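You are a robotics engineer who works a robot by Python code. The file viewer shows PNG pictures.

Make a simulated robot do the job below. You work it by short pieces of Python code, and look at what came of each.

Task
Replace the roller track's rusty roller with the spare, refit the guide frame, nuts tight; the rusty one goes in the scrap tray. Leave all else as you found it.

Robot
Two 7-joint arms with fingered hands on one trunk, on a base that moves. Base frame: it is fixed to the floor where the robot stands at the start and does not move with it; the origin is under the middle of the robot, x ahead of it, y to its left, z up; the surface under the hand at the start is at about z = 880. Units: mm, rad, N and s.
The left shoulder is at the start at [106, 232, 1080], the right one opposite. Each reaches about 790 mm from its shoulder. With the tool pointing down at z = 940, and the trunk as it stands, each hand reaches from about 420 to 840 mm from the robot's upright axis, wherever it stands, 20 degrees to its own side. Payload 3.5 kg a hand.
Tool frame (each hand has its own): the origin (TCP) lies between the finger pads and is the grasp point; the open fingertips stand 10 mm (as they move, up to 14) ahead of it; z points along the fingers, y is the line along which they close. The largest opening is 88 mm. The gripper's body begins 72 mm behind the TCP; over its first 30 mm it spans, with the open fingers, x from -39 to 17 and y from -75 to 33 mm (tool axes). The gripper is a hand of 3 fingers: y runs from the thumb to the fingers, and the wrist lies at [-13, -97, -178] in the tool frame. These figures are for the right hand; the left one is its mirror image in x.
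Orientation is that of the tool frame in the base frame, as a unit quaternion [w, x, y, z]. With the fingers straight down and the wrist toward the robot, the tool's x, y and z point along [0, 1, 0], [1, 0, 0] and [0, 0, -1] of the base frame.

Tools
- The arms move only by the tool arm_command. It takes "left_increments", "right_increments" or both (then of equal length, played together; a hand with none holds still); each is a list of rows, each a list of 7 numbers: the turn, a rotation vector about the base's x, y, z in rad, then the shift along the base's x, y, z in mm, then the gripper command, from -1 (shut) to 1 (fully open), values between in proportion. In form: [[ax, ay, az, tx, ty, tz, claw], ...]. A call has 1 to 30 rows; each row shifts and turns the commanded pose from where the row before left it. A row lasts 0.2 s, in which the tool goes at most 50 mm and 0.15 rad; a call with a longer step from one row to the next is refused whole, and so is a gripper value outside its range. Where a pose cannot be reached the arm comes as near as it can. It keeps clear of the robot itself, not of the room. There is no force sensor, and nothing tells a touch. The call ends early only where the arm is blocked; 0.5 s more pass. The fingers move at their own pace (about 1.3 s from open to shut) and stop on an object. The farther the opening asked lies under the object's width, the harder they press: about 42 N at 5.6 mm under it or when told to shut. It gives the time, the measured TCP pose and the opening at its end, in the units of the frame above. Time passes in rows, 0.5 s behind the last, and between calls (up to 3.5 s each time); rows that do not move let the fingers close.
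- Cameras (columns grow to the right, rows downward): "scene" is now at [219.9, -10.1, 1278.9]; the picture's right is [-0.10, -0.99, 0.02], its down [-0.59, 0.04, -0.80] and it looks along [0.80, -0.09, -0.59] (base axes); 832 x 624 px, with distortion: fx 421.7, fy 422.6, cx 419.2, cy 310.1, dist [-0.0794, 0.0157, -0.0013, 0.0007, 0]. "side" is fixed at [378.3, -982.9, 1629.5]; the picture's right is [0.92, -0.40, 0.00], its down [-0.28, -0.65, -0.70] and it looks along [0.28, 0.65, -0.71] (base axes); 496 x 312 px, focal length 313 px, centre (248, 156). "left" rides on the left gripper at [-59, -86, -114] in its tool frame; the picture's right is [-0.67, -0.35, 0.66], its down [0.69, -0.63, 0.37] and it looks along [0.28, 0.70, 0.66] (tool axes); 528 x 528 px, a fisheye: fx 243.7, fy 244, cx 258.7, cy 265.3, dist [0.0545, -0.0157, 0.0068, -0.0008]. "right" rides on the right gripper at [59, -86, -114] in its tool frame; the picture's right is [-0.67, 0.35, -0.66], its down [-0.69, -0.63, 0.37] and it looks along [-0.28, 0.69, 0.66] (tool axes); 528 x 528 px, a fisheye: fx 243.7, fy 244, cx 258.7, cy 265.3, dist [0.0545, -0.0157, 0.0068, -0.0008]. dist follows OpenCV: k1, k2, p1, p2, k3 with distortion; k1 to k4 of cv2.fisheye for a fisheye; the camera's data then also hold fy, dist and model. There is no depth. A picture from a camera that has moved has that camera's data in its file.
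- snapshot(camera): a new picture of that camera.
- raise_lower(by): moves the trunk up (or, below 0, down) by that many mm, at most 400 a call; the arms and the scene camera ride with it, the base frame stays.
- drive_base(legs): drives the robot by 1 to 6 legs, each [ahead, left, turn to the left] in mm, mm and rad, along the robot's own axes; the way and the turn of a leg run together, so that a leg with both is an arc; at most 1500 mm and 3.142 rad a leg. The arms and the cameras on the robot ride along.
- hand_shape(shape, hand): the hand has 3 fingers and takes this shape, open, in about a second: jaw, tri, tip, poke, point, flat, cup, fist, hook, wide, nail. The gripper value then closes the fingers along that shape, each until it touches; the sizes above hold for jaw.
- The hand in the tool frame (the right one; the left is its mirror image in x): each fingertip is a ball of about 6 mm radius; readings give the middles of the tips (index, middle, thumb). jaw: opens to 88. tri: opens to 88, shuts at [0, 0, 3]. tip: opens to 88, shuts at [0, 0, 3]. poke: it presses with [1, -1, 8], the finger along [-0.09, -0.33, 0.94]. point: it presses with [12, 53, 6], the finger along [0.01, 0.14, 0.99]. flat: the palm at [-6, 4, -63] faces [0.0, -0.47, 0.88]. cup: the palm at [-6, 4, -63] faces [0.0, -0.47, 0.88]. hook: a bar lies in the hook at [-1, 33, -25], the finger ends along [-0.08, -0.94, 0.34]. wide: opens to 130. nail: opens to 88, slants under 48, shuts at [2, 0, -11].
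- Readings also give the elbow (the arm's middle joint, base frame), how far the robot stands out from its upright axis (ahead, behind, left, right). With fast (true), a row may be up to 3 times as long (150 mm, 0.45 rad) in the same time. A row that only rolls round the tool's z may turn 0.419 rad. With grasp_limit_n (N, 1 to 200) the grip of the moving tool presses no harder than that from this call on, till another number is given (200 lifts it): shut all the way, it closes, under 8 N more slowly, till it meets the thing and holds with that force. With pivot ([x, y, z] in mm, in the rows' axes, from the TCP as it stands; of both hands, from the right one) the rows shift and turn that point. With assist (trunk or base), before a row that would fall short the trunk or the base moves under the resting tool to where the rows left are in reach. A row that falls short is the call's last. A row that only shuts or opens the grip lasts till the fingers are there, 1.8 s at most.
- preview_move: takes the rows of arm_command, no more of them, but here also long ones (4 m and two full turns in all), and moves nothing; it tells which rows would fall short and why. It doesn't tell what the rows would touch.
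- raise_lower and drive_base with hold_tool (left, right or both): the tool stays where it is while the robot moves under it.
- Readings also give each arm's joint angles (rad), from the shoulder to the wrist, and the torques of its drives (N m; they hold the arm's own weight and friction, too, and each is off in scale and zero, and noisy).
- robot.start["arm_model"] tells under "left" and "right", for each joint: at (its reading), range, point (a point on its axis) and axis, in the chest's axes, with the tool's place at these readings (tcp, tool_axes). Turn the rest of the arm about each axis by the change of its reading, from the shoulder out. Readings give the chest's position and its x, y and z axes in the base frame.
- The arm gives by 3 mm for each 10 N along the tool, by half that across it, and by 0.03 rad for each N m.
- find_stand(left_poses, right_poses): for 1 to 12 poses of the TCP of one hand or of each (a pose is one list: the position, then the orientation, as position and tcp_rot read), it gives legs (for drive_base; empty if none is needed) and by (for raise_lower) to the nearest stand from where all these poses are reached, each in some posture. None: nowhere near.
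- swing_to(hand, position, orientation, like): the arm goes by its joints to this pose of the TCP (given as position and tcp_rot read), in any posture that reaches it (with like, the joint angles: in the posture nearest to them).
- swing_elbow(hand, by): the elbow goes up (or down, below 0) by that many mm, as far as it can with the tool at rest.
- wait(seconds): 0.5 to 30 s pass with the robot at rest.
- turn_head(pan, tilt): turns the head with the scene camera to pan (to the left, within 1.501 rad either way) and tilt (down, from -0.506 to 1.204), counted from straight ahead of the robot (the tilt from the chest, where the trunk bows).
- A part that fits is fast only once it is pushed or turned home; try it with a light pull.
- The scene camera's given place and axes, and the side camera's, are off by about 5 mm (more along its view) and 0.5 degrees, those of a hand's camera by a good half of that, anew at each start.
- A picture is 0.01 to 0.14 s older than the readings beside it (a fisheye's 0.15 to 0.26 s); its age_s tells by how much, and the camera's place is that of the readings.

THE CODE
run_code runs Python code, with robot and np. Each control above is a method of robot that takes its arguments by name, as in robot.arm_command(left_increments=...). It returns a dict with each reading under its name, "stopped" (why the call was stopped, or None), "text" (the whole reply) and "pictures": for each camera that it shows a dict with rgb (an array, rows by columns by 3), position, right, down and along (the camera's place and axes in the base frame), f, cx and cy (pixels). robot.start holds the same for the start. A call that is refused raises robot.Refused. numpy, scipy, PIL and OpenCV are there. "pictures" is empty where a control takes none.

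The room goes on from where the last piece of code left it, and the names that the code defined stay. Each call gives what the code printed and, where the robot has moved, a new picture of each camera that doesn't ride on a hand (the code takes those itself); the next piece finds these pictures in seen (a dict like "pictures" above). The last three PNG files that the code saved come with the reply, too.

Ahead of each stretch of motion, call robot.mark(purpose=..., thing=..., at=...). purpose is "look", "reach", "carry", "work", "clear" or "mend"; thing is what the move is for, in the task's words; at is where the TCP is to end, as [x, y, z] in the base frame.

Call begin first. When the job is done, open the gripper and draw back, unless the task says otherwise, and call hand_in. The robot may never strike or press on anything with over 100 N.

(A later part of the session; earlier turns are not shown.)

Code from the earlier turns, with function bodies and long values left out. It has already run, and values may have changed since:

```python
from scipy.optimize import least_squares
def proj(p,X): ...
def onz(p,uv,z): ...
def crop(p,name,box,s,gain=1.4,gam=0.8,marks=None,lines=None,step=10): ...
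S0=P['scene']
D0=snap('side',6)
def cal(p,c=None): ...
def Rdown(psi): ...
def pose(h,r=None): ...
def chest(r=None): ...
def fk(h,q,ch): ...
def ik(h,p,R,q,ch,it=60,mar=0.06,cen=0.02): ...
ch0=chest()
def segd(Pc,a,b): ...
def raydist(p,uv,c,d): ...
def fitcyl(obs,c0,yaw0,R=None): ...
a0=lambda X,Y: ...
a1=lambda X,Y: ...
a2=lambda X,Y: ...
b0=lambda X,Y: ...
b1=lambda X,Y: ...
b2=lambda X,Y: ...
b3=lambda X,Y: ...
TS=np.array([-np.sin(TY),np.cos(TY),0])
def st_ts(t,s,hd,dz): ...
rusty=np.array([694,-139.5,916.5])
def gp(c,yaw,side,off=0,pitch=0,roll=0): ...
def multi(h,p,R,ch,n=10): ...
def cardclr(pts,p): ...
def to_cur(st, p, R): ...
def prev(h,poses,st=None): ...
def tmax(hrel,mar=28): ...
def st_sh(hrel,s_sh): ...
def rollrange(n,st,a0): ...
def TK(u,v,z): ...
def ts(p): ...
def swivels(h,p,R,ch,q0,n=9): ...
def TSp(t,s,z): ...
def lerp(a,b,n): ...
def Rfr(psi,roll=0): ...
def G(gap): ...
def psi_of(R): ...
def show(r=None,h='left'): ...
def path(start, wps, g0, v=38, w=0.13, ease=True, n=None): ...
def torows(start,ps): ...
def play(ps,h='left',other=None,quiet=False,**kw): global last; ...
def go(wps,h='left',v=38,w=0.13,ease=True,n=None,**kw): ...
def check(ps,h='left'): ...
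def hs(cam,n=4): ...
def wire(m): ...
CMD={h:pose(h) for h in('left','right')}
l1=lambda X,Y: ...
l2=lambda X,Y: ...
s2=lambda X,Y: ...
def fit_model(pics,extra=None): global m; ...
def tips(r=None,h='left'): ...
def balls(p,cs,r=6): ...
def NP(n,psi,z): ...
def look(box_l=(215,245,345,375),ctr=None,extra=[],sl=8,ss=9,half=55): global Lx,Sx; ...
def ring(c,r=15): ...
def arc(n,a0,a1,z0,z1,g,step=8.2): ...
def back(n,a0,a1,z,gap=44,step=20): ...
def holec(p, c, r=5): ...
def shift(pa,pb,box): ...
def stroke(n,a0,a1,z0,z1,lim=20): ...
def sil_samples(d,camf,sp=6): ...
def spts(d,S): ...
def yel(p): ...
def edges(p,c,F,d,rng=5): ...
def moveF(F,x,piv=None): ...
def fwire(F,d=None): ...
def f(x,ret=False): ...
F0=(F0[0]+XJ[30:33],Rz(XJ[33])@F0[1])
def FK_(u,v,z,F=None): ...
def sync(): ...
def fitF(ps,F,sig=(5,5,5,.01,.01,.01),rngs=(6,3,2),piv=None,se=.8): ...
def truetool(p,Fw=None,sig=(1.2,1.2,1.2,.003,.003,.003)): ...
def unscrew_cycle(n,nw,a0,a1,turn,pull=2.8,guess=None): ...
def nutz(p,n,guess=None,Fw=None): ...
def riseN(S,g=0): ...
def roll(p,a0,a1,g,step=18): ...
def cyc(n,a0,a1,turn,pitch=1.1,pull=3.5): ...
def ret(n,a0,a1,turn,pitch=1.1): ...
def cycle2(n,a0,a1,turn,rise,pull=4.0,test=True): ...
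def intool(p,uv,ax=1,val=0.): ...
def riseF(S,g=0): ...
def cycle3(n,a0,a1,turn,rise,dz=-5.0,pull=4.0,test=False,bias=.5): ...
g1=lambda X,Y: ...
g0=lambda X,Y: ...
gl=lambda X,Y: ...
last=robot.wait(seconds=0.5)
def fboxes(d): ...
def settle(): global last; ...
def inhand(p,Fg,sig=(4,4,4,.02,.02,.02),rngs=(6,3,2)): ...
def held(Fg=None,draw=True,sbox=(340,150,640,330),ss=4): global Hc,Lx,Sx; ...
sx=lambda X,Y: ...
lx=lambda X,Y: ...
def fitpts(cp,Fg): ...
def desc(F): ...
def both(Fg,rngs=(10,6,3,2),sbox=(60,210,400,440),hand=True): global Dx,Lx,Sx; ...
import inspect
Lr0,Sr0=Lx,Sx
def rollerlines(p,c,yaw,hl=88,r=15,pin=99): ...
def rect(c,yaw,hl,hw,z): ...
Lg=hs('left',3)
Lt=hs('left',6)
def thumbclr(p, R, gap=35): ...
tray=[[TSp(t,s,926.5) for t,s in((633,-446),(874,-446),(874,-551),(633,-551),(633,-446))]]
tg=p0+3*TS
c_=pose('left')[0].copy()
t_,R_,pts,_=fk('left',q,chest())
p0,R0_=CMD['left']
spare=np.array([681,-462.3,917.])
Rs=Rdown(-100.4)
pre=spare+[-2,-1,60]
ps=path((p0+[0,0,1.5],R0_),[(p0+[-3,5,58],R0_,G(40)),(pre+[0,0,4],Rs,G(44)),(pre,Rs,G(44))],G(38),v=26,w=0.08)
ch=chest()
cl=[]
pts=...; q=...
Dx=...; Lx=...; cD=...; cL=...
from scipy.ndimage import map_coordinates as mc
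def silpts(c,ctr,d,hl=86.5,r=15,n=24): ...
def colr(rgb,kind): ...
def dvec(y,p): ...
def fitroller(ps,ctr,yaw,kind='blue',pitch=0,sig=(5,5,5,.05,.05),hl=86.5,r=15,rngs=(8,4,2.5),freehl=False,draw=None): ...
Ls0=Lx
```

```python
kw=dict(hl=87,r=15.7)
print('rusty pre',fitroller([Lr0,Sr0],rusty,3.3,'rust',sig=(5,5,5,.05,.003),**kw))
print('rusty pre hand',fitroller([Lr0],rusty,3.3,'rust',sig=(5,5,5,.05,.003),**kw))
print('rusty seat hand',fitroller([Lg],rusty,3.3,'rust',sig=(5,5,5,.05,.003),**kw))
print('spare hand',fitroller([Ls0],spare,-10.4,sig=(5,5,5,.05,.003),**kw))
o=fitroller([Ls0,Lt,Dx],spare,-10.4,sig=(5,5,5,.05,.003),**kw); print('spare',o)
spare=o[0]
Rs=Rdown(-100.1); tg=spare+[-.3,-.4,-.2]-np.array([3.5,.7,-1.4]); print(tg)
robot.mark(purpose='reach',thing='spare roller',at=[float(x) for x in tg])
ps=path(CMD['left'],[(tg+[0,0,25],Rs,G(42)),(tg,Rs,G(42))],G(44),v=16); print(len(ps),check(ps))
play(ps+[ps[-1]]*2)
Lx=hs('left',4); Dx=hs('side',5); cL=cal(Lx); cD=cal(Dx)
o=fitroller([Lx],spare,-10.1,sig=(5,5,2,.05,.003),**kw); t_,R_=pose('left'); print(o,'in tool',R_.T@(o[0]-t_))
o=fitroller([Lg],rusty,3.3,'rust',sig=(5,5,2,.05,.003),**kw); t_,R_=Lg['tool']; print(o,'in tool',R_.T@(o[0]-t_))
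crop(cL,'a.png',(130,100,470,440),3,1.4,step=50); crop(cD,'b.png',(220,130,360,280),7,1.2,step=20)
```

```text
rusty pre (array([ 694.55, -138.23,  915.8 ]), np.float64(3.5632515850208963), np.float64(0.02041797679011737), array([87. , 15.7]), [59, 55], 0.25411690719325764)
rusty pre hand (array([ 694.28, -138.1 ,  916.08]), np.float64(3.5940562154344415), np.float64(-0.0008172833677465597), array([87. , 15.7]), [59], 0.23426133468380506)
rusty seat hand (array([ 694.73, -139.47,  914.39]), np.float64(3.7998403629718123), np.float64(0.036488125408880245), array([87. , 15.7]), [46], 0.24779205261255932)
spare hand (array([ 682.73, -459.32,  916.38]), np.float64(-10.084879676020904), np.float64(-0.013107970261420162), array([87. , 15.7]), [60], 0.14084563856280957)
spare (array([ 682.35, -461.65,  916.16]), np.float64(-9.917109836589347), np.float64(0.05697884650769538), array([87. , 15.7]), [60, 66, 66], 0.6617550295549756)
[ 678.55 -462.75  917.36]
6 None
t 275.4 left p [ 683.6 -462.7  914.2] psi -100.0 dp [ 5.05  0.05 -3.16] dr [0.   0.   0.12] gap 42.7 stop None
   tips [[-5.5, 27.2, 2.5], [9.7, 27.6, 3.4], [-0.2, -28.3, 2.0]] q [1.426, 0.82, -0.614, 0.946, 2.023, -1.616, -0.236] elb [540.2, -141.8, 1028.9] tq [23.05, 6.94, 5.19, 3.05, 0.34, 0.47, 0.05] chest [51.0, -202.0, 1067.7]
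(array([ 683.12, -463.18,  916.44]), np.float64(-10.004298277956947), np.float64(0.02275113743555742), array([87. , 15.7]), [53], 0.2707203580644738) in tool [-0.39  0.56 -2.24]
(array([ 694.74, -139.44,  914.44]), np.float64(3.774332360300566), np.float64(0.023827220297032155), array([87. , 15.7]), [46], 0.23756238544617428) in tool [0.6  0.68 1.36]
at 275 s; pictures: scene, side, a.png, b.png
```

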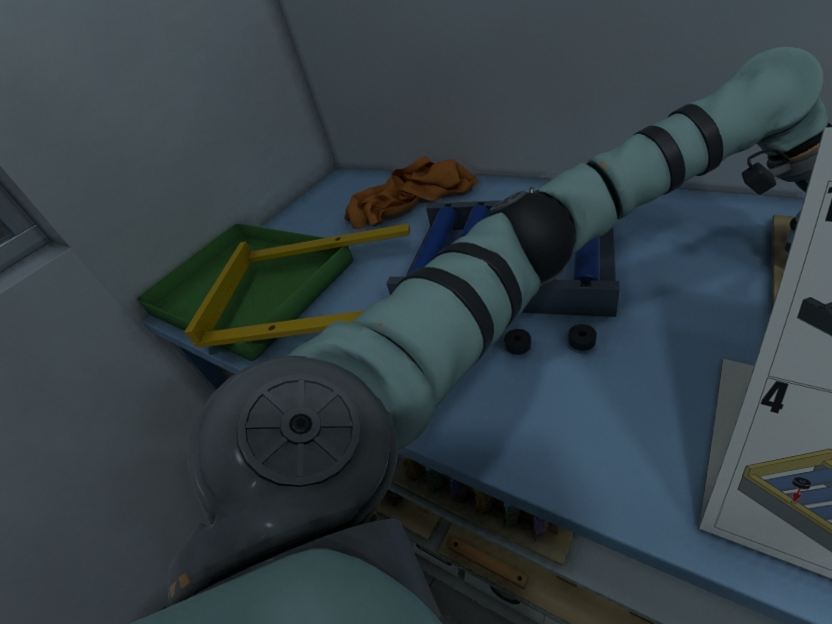

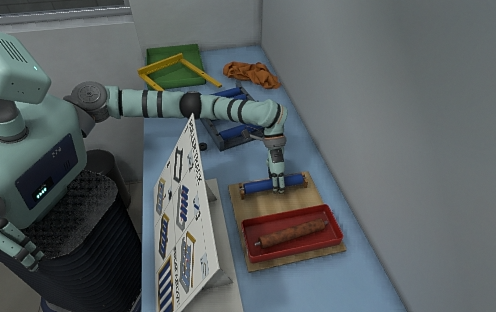

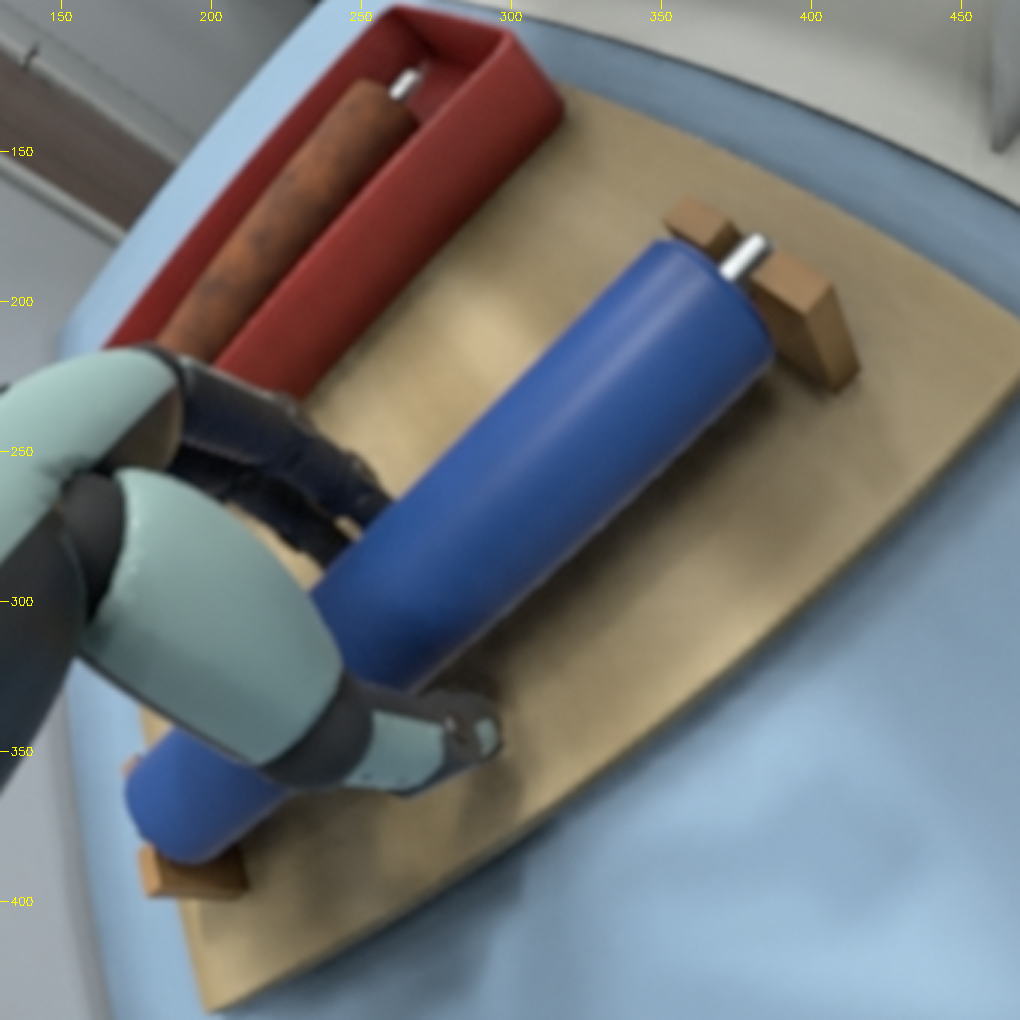

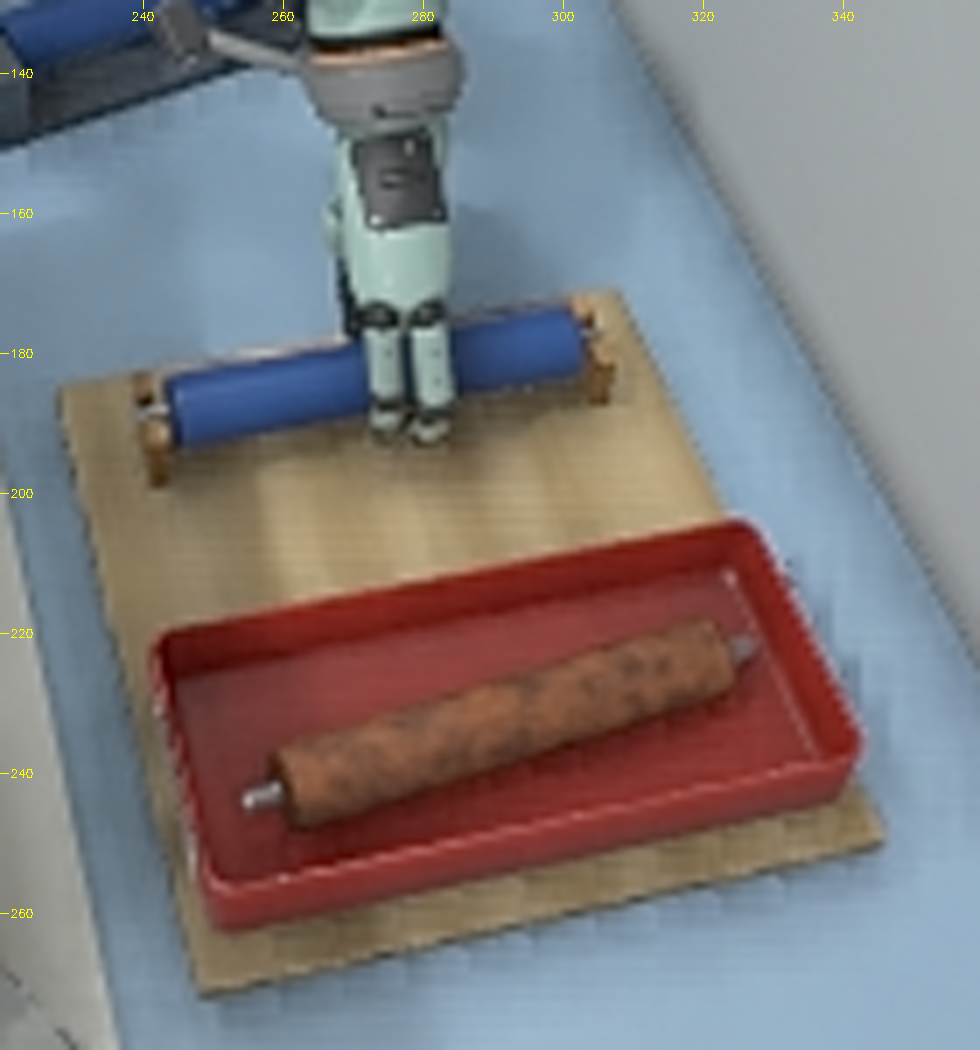

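```python
tg2=tg+[-.7,0,2.3]
play([(tg2,Rs,G(38)),(tg2,Rs,-1.0)],grasp_limit_n=16)
rusty=np.array([694.5,-138.2,915.9]); Rr=Rdown(-86.45)
robot.mark(purpose='carry',thing='spare roller',at=[float(x) for x in rusty])
if 24<last['left_finger_gap']<34:
    go([(tg2+[0,0,45],Rs,-1)],v=12,quiet=True)
    Lx=hs('left',3); t_,R_=pose('left')
    o=fitroller([Lx],t_,-10.1,sig=(5,5,5,.05,.05),**kw); print(o,'in tool',R_.T@(o[0]-t_))
    crop(cal(Lx),'c.png',(130,100,470,440),3,1.4,step=50)
    if abs(o[2])<6 and np.linalg.norm(o[0]-t_)<8:
        ps=path(CMD['left'],[(tg2+[3,50,62],Rs,-1),(rusty+[-1.5,-45,64],Rr,-1),(rusty+[-1.5,0,42],Rr,-1)],-1,v=34); print(len(ps),check(ps))
        play(ps+[ps[-1]]*2)
        Sx=hs('scene',5); Lx=hs('left',5); cS=cal(Sx); cL=cal(Lx); t_,R_=pose('left')
        crop(cS,'a.png',(490,120,630,300),6,2.2,step=10); crop(cL,'b.png',(130,100,470,440),3,1.4,step=50)
        o=fitroller([Lx],t_,3.5,sig=(5,5,5,.05,.05),**kw); print(o,'in tool',R_.T@(o[0]-t_))
        o=fitroller([Lx,Sx],o[0],o[1],pitch=o[2],sig=(5,5,5,.05,.05),rngs=(4,2.5),**kw); print(o,'in tool',R_.T@(o[0]-t_))
```

```text
t 277.1 left p [ 681.4 -462.3  916. ] psi -100.0 dp [ 3.55  0.45 -3.66] dr [0.   0.   0.12] gap 26.6 stop None
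   tips [[-3.7, 19.4, 3.2], [8.6, 20.0, 3.2], [0.1, -18.7, 1.8]] q [1.424, 0.826, -0.614, 0.962, 2.026, -1.62, -0.223] elb [541.7, -142.4, 1030.0] tq [23.7, 6.78, 5.36, 2.08, 0.14, 0.4, 0.02] chest [51.0, -202.2, 1067.6]
(array([ 681.03, -460.22,  962.03]), np.float64(-8.35929156028011), np.float64(-0.4243259277559187), array([87. , 15.7]), [55], 0.20653629093452308) in tool [ 0.75 -2.85  0.07]
12 None
t 282.2 left p [ 694.1 -136.9  954.2] psi -86.3 dp [ 1.1  1.3 -3.7] dr [ 0.12 -0.11  0.12] gap 25.3 stop None
   tips [[-4.8, 18.8, 3.3], [9.9, 20.0, 3.8], [0.1, -18.7, 1.8]] q [0.234, 1.71, 0.127, 1.527, 2.552, -1.429, -0.391] elb [471.1, 138.7, 1098.4] tq [9.65, 13.14, 6.84, -1.41, 0.28, 0.78, 0.06] chest [50.5, -201.6, 1067.1]
(array([ 694.64, -135.66,  954.59]), np.float64(3.691889957219689), np.float64(0.20839548624944884), array([87. , 15.7]), [54], 0.32976905263613776) in tool [ 0.62 -1.21 -0.38]
(array([ 695.04, -134.97,  955.66]), np.float64(3.1893319267840345), np.float64(-0.6919835635614935), array([87. , 15.7]), [52, 64], 0.3563288364585465) in tool [ 1.06 -1.87 -1.45]
at 282 s; pictures: scene, side, c.png, a.png, b.png
```

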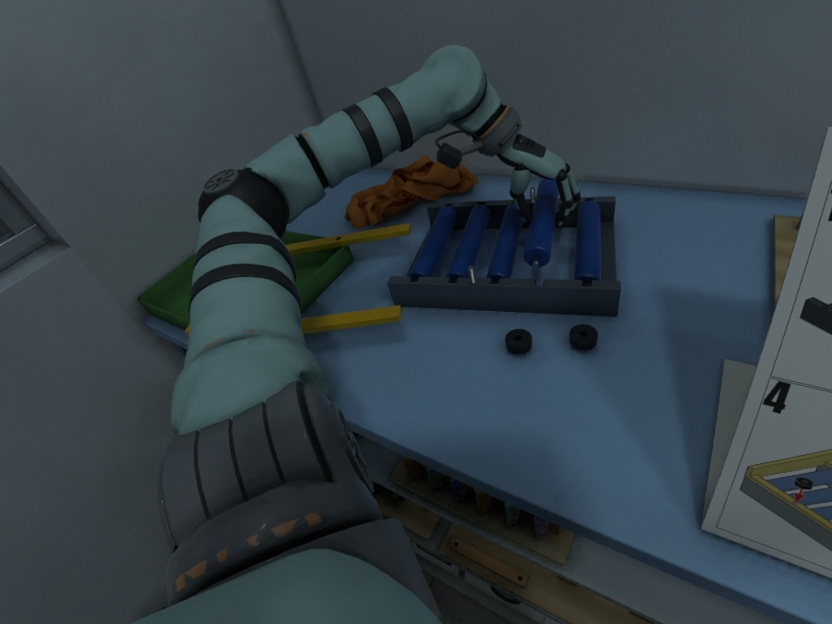

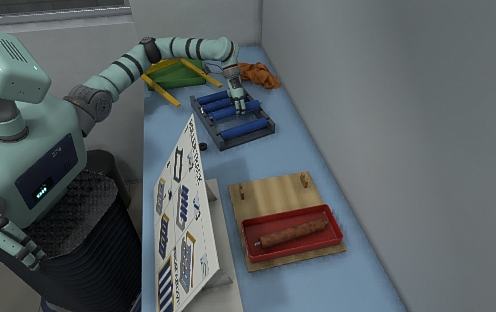

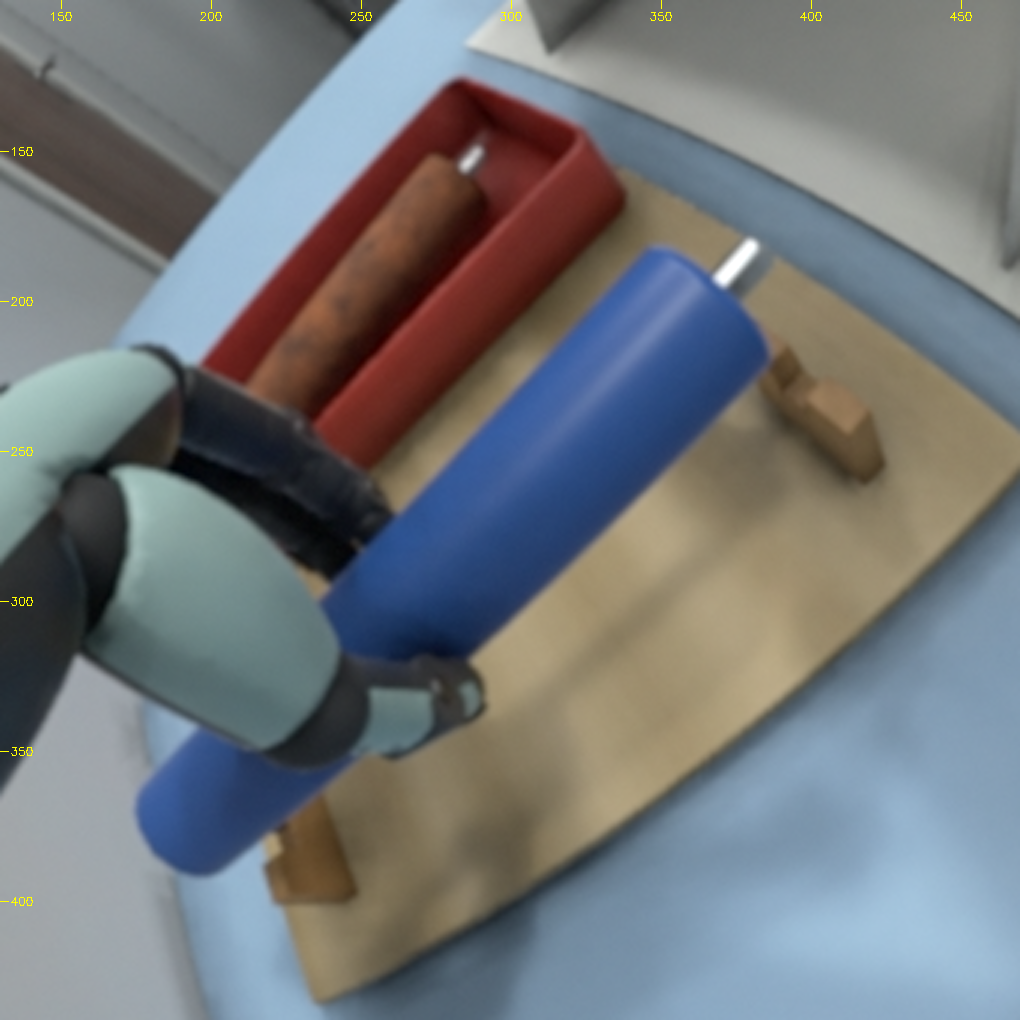

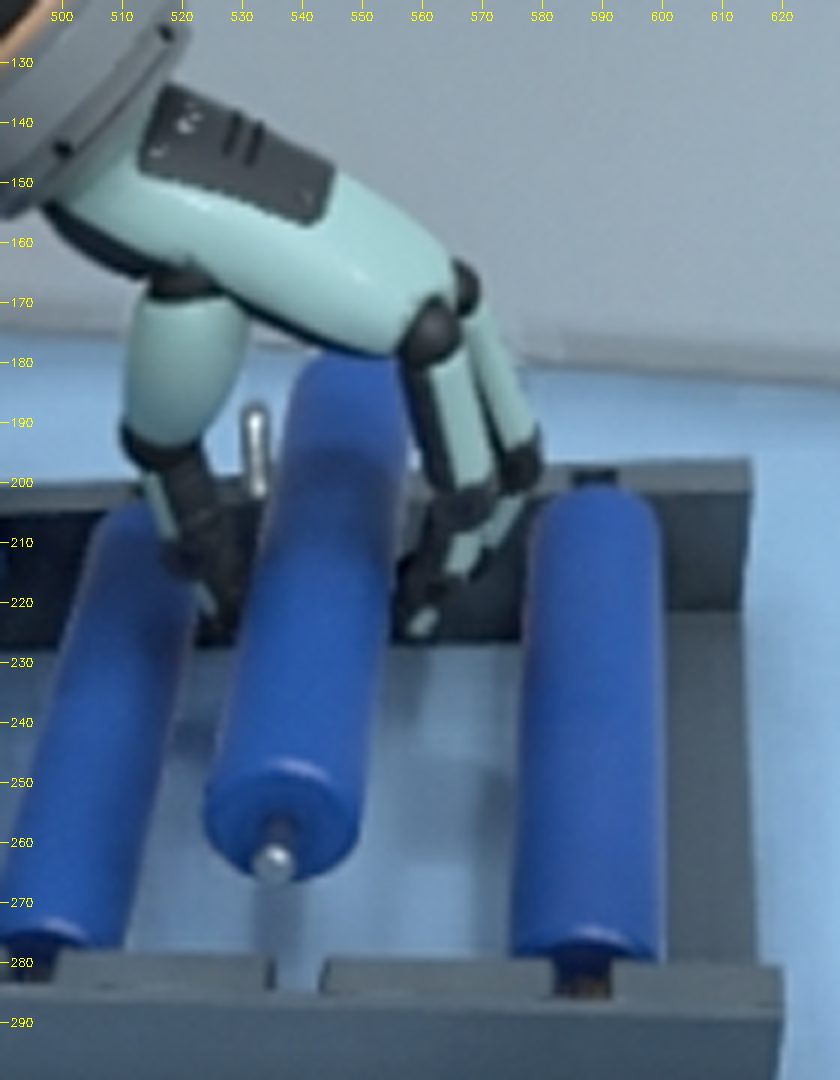

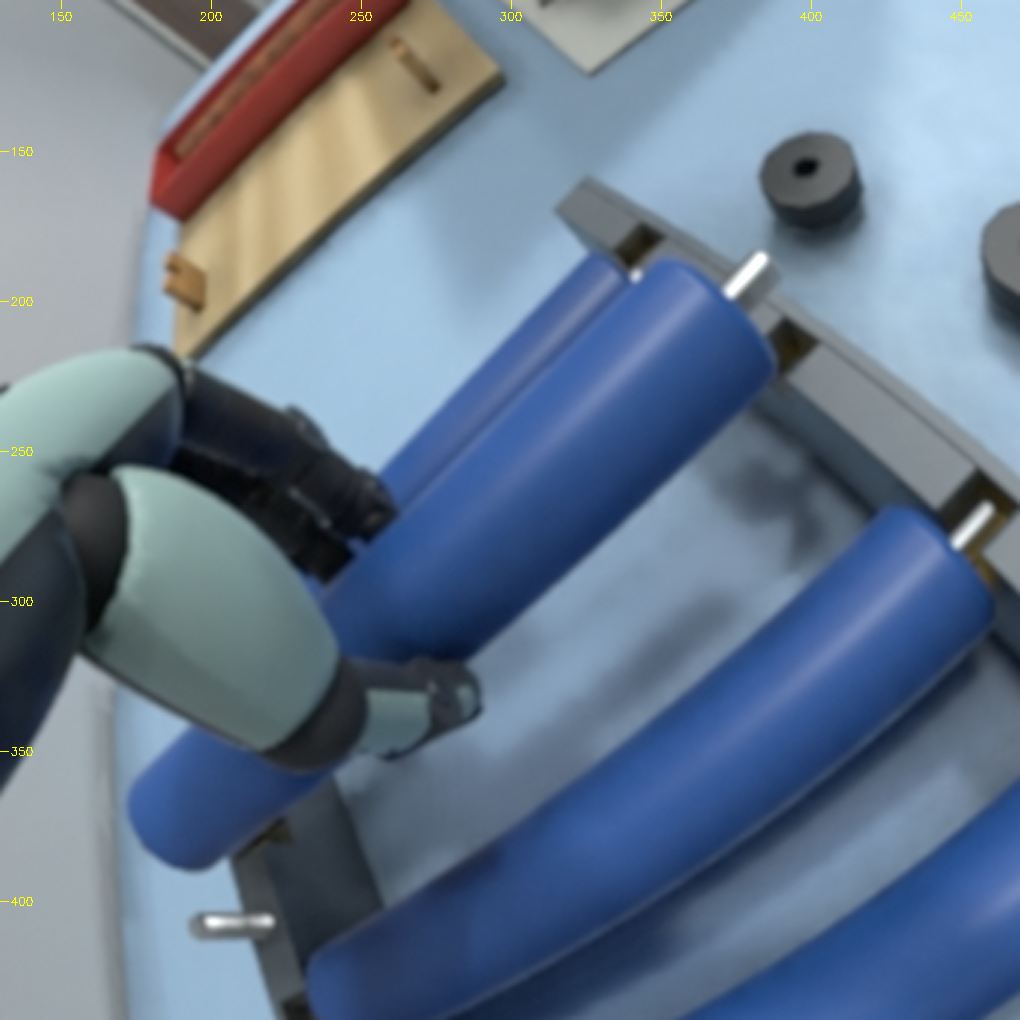

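```python
p0,R0_=CMD['left']; tg=p0+[-.3,-3.0,-22]
ps=path(CMD['left'],[(p0+[-.3,-3,-10],R0_,-1),(tg,R0_,-1)],-1,v=8,ease=False)
play(ps+[ps[-1]]*2)
Sx=hs('scene',6); Lx=hs('left',5); cS=cal(Sx); cL=cal(Lx); t_,R_=pose('left')
o=fitroller([Lx],t_,3.5,sig=(5,5,5,.05,.05),**kw); print(o,'in tool',R_.T@(o[0]-t_))
o=fitroller([Lx,Sx],o[0],o[1],pitch=o[2],sig=(5,5,5,.05,.05),rngs=(4,2.5),**kw); print(o,'in tool',R_.T@(o[0]-t_))
o2=fitroller([Sx],o[0],o[1],pitch=o[2],sig=(1,5,1,.05,.005),rngs=(4,2.5),**kw); print('scene',o2)
for v in(-110,0): 
    c_=rusty+(v+55)*F0[1][:,1]; print(v,fitroller([Sx],c_,3.55,sig=(1,5,.3,.05,.003),rngs=(4,2.5),**kw)[:2],fitroller([Sr0],c_,3.55,sig=(1,5,.3,.05,.003),rngs=(4,2.5),**kw)[:2])
crop(cS,'a.png',(490,150,630,300),7,2.2,step=10); crop(cL,'b.png',(320,140,470,290),7,1.4,step=10); crop(cL,'c.png',(150,330,270,450),7,1.6,step=10)
```

```text
t 283.2 left p [ 694.6 -140.4  933.3] psi -86.3 dp [ 1.9  0.8 -2.6] dr [ 0.12 -0.11  0.12] gap 25.3 stop None
   tips [[-4.8, 18.8, 3.3], [9.9, 20.0, 3.8], [0.1, -18.7, 1.8]] q [0.257, 1.674, 0.079, 1.545, 2.501, -1.391, -0.405] elb [476.5, 136.8, 1088.3] tq [8.49, 13.1, 7.45, -1.42, 0.34, 0.72, 0.04] chest [50.6, -201.6, 1067.1]
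(array([ 693.71, -140.84,  931.6 ]), np.float64(5.697921054127832), np.float64(3.3844435514534195), array([87. , 15.7]), [51], 0.4298994340490573) in tool [-0.92  0.39  1.7 ]
(array([ 695.37, -139.43,  933.99]), np.float64(3.6476993207047177), np.float64(0.22161362981387614), array([87. , 15.7]), [53, 63], 0.6007798513183575) in tool [ 0.83 -0.92 -0.69]
scene (array([ 695.86, -139.76,  934.62]), np.float64(3.40707344402897), np.float64(0.05505067448856709), array([87. , 15.7]), [62], 0.40475570670217187)
-110 (array([ 697.87, -194.69,  915.94]), np.float64(3.713057164653977)) (array([ 697.78, -194.45,  915.94]), np.float64(3.7205494310268525))
0 (array([691.17, -82.93, 915.86]), np.float64(3.816294063122826)) (array([691.66, -82.47, 915.94]), np.float64(3.6174412628495793))
at 283 s; pictures: scene, side, a.png, b.png, c.png
```

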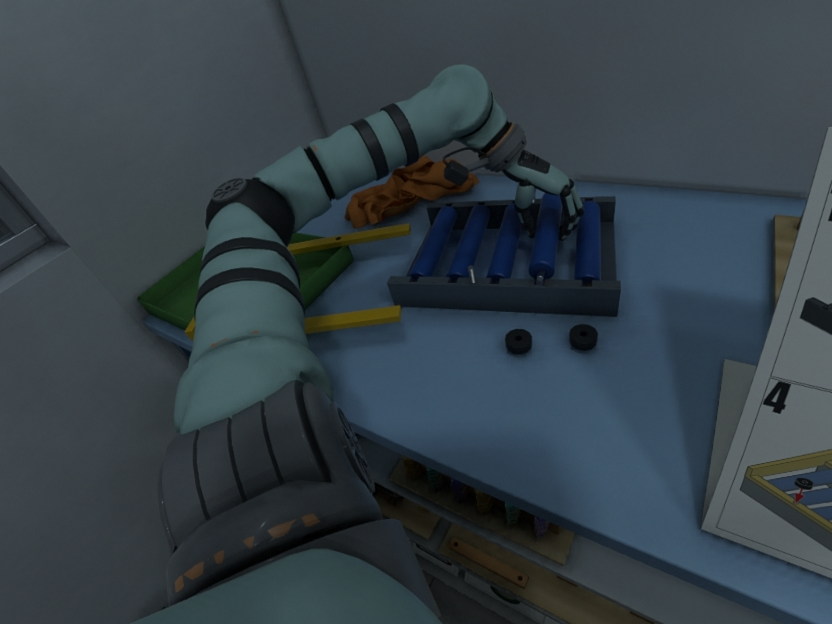

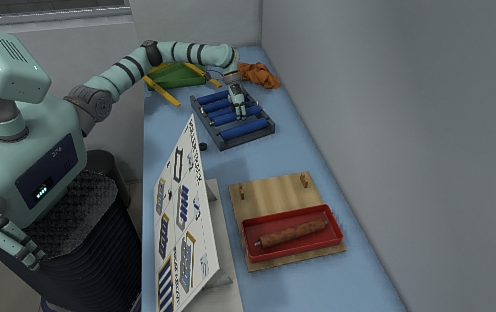

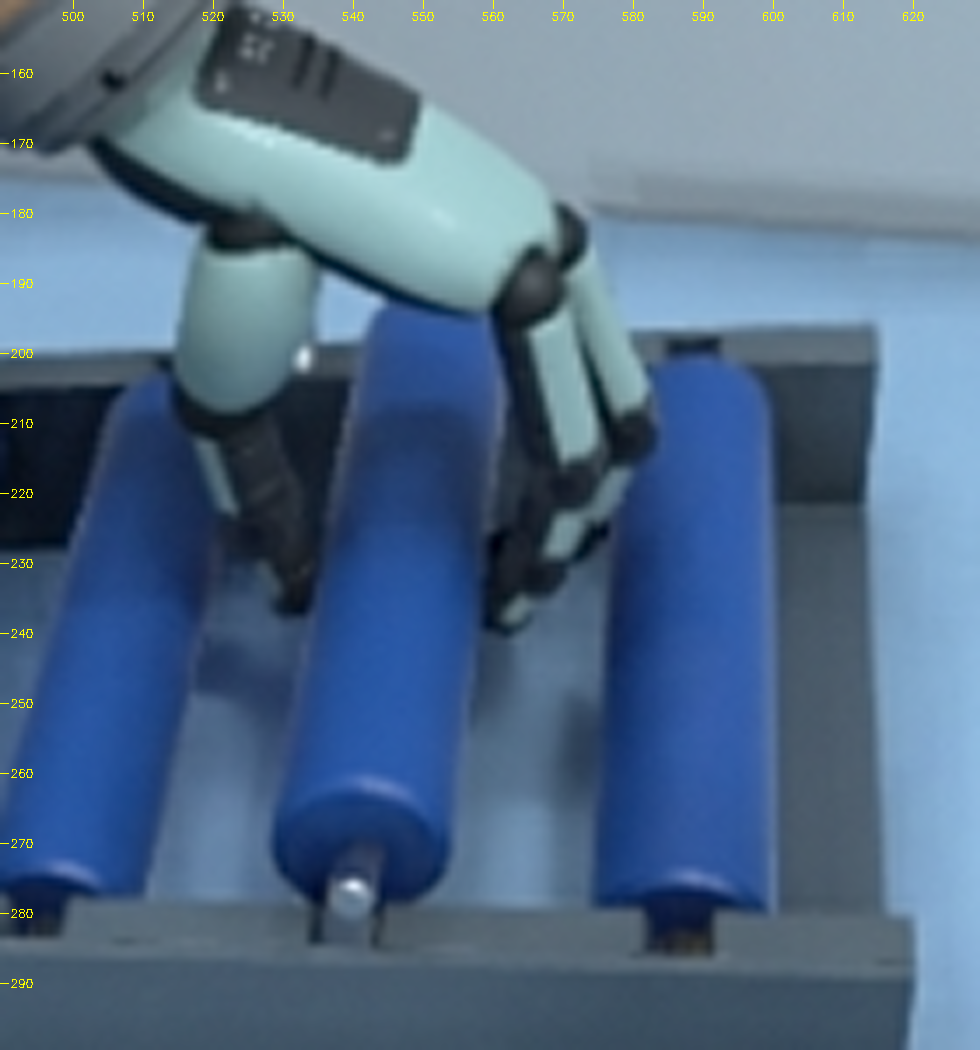

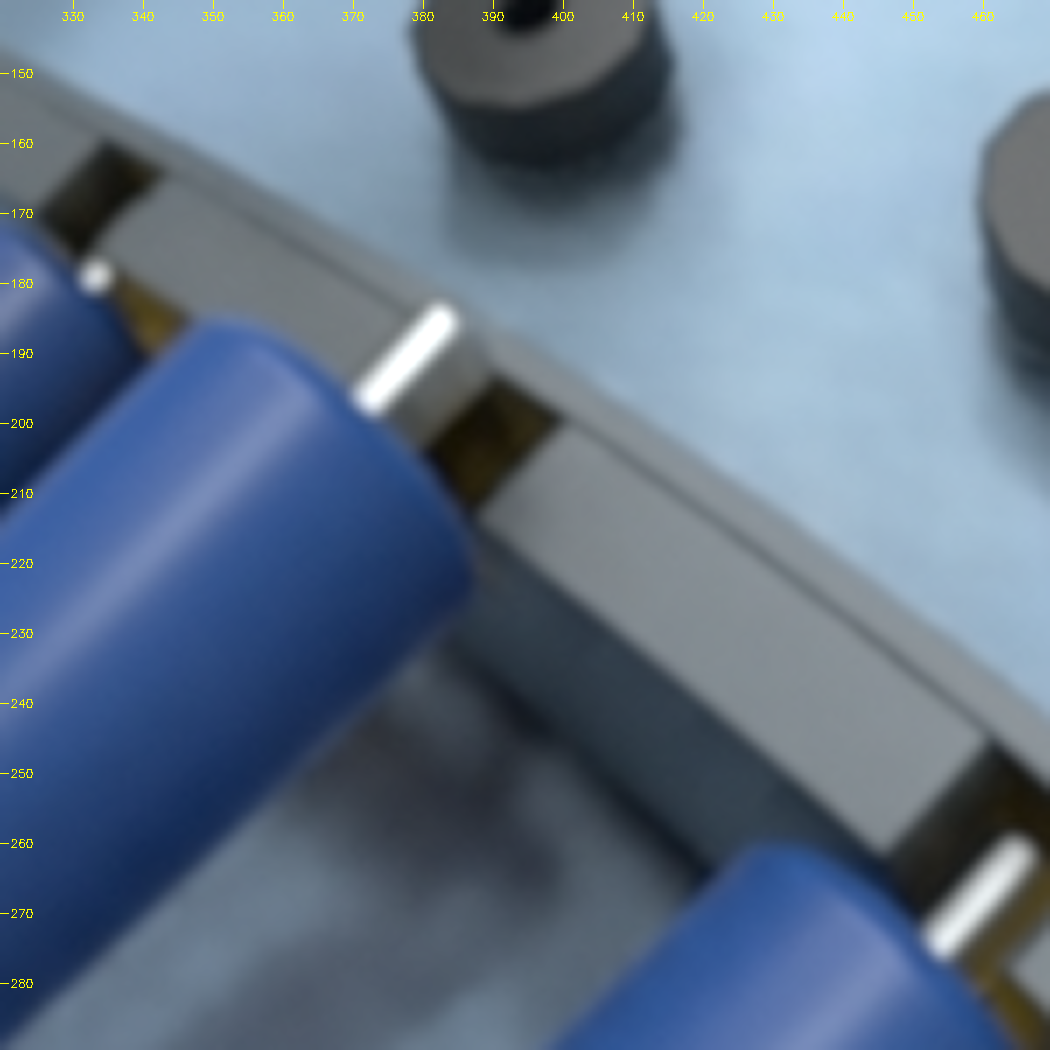

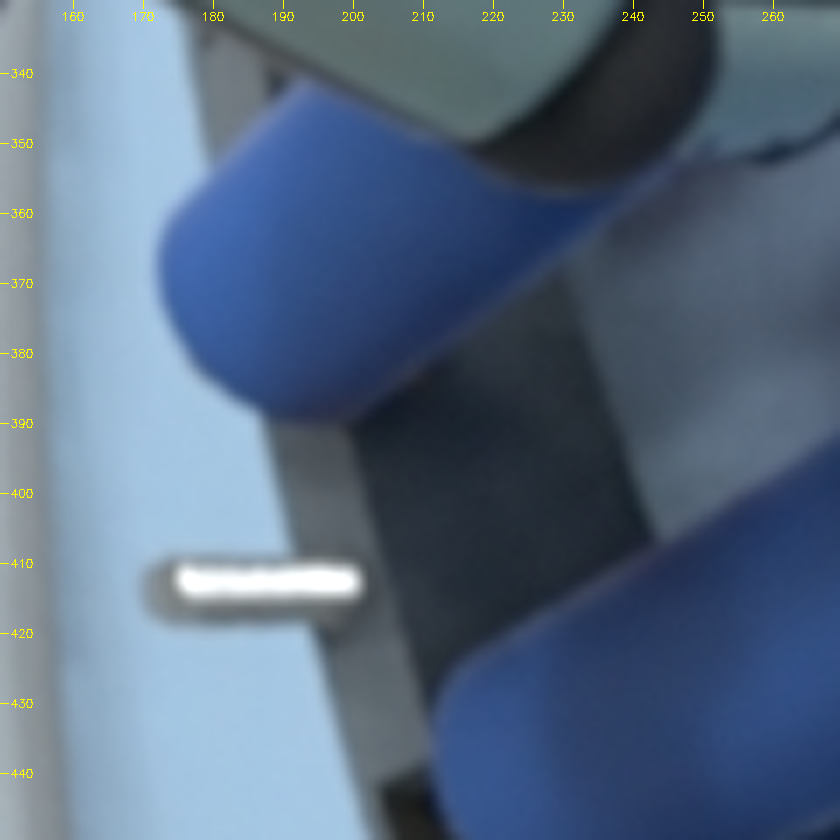

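```python
p0,R0_=CMD['left']; d_=np.array([-.6,.8,0]); tg=p0+d_+[0,0,-19]
ps=[(p0+d_+[0,0,-z],R0_,-1) for z in(2,6,10,14,17,19,19)]
play(ps)
Sx=hs('scene',6); Lx=hs('left',5); cS=cal(Sx); cL=cal(Lx); t_,R_=pose('left')
o=fitroller([Lx,Sx],rusty,3.55,sig=(5,5,5,.05,.05),rngs=(5,2.5),**kw); print(o,'in tool',R_.T@(o[0]-t_))
crop(cS,'a.png',(490,150,630,300),7,2.2,step=10); crop(cL,'b.png',(130,100,470,440),3,1.4,step=50)
```

```text
t 284.8 left p [ 694.  -138.6  913.9] psi -86.3 dp [ 1.9  1.8 -3. ] dr [ 0.12 -0.11  0.12] gap 25.0 stop None
   tips [[-4.8, 18.8, 3.3], [9.5, 19.0, 3.1], [0.1, -18.7, 1.8]] q [0.234, 1.639, 0.077, 1.555, 2.463, -1.361, -0.426] elb [474.5, 138.9, 1076.0] tq [9.52, 13.12, 7.02, -1.12, 0.35, 0.78, 0.04] chest [50.5, -201.6, 1067.1]
(array([ 693.61, -137.79,  914.41]), np.float64(4.183682478011896), np.float64(0.2955039577726752), array([87. , 15.7]), [48, 55], 0.3594002462801987) in tool [-0.33 -0.84 -0.51]
at 285 s; pictures: scene, side, a.png, b.png
```

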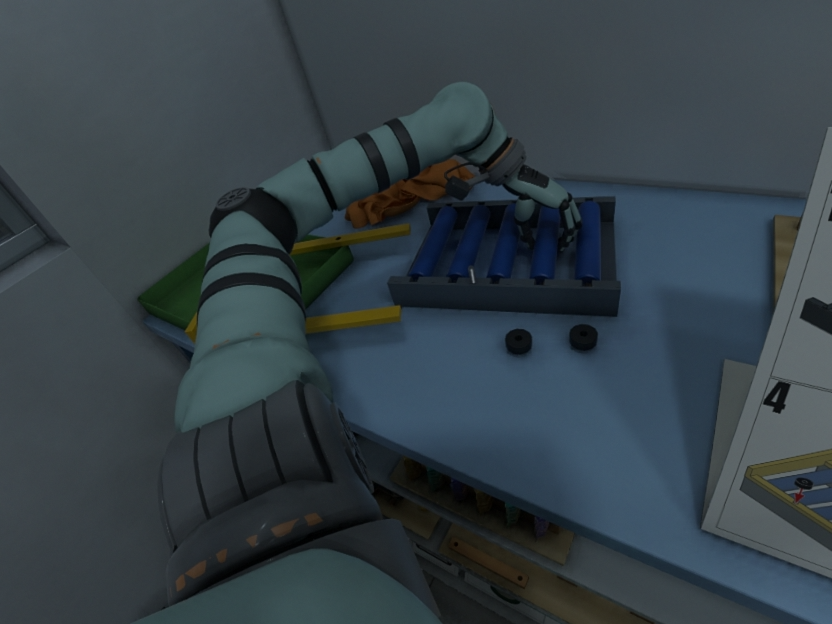

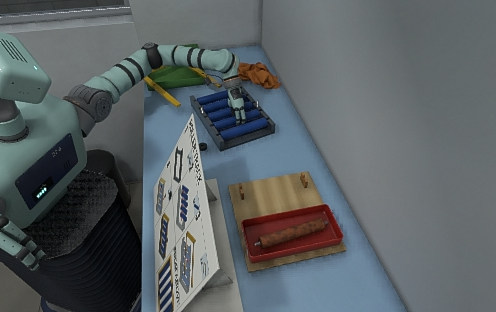

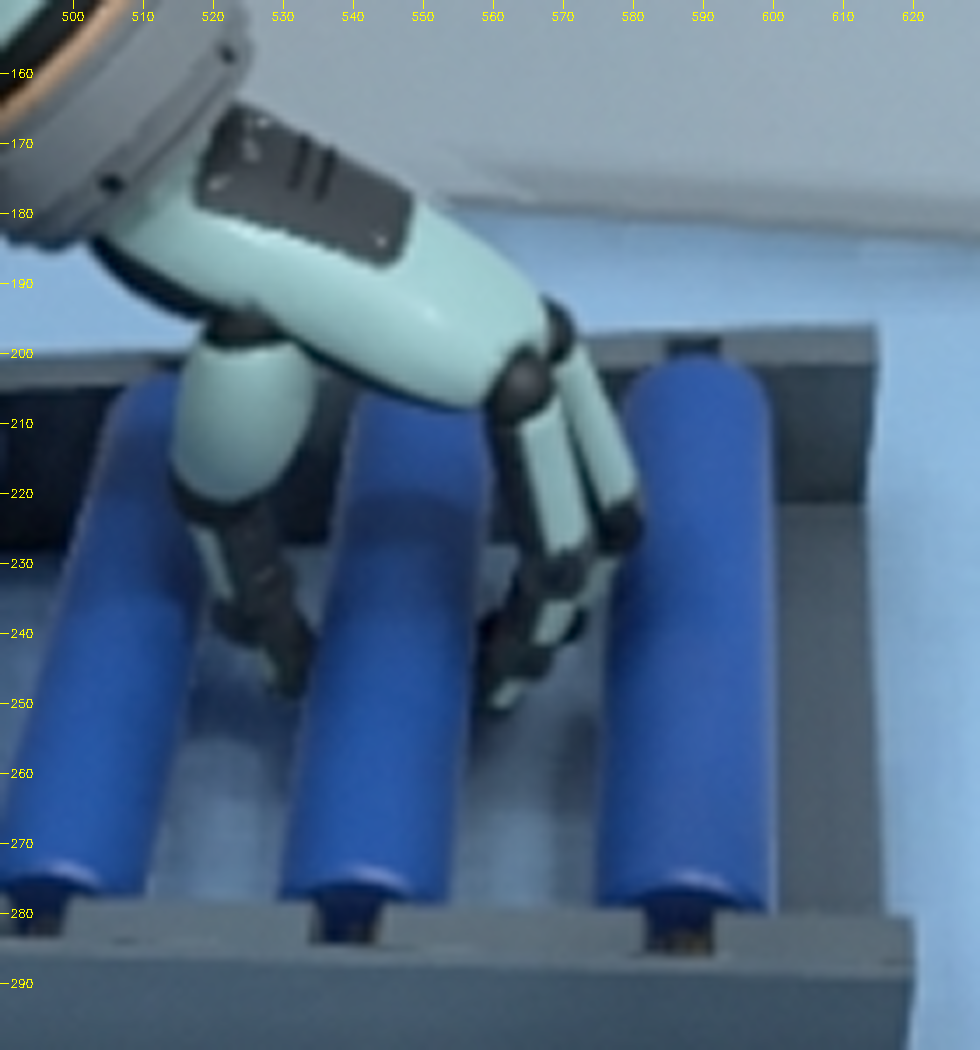

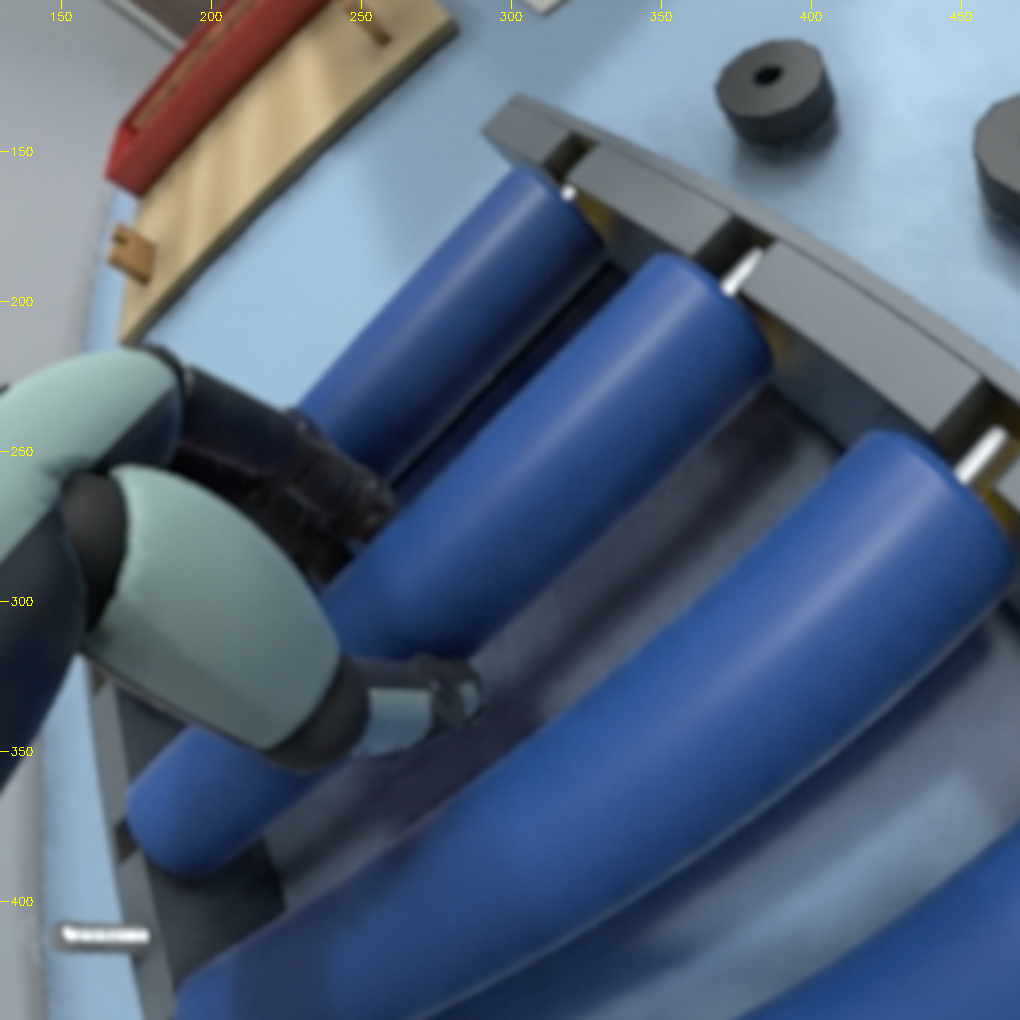

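```python
print({k:v for k,v in last.items() if k not in('pictures','text')})
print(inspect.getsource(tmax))
Dx=hs('side',6); cD=cal(Dx)
crop(cD,'a.png',(0,100,200,312),5,1.6,step=20)
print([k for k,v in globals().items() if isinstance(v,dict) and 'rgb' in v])
```

```text
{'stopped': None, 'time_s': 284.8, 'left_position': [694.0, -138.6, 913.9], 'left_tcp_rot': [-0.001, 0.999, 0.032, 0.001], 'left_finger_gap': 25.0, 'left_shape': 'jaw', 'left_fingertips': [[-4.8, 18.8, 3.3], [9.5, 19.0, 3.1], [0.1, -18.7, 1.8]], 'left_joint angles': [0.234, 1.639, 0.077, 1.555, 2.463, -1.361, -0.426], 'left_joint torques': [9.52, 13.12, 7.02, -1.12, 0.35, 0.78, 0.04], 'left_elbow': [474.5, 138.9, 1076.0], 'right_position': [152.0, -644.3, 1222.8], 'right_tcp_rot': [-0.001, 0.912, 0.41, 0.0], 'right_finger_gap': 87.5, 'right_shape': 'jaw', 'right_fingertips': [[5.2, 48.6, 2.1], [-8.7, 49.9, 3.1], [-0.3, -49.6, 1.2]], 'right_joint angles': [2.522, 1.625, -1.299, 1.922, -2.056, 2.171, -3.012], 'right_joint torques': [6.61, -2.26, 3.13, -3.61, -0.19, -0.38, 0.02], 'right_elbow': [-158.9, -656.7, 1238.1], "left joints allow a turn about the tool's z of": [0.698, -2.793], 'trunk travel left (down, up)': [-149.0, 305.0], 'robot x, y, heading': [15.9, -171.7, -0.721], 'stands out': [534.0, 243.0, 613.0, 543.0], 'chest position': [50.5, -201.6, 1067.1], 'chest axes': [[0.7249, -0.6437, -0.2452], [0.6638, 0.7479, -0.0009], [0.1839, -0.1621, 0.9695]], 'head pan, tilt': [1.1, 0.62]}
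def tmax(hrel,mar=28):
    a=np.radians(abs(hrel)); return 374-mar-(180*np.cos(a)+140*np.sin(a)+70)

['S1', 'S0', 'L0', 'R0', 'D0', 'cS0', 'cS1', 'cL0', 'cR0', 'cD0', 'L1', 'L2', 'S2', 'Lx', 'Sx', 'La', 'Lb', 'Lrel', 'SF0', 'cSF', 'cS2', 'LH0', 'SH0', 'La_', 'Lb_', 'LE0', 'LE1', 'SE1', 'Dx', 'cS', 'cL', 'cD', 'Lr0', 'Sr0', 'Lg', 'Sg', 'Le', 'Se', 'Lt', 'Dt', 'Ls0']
at 285 s; pictures: a.png
```

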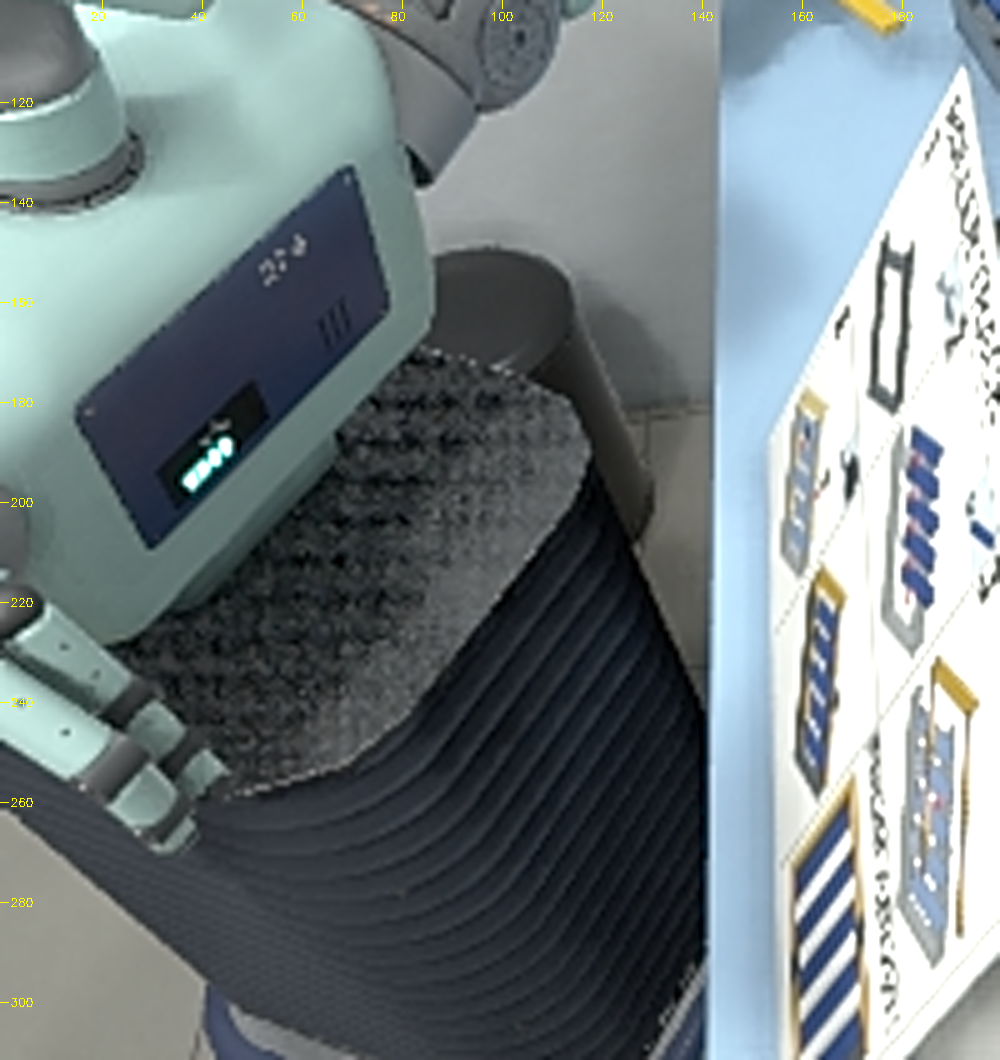

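```python
for uv in((130,200),(127,208),(140,181),(128,183)): print(uv,ts(onz(cD,uv,0)))
for z in(400,450,500): print(z,[ts(onz(cD,uv,z)) for uv in((114,160),(98,149),(103,172))])
crop(cal(D0),'a.png',(0,60,250,312),4,1.6,step=20)
crop(cal(S0),'b.png',(0,0,832,624),1.3,1.8,step=50)
print(ch0)
```

```text
(130, 200) [ 81. 462.   0.]
(127, 208) [ 64. 402.   0.]
(140, 181) [142. 612.   0.]
(128, 183) [ 63. 612.   0.]
400 [array([101., 428., 400.]), array([  7., 539., 400.]), array([ 50., 349., 400.])]
450 [array([119., 374., 450.]), array([ 29., 480., 450.]), array([ 70., 298., 450.])]
500 [array([137., 320., 500.]), array([ 50., 422., 500.]), array([ 90., 247., 500.])]
(array([  47.1,   -1.4, 1066.5]), array([[ 0.97, -0.  ,  0.25],
       [ 0.  ,  1.  , -0.  ],
       [-0.25,  0.  ,  0.97]]))
at 285 s; pictures: a.png, b.png
```

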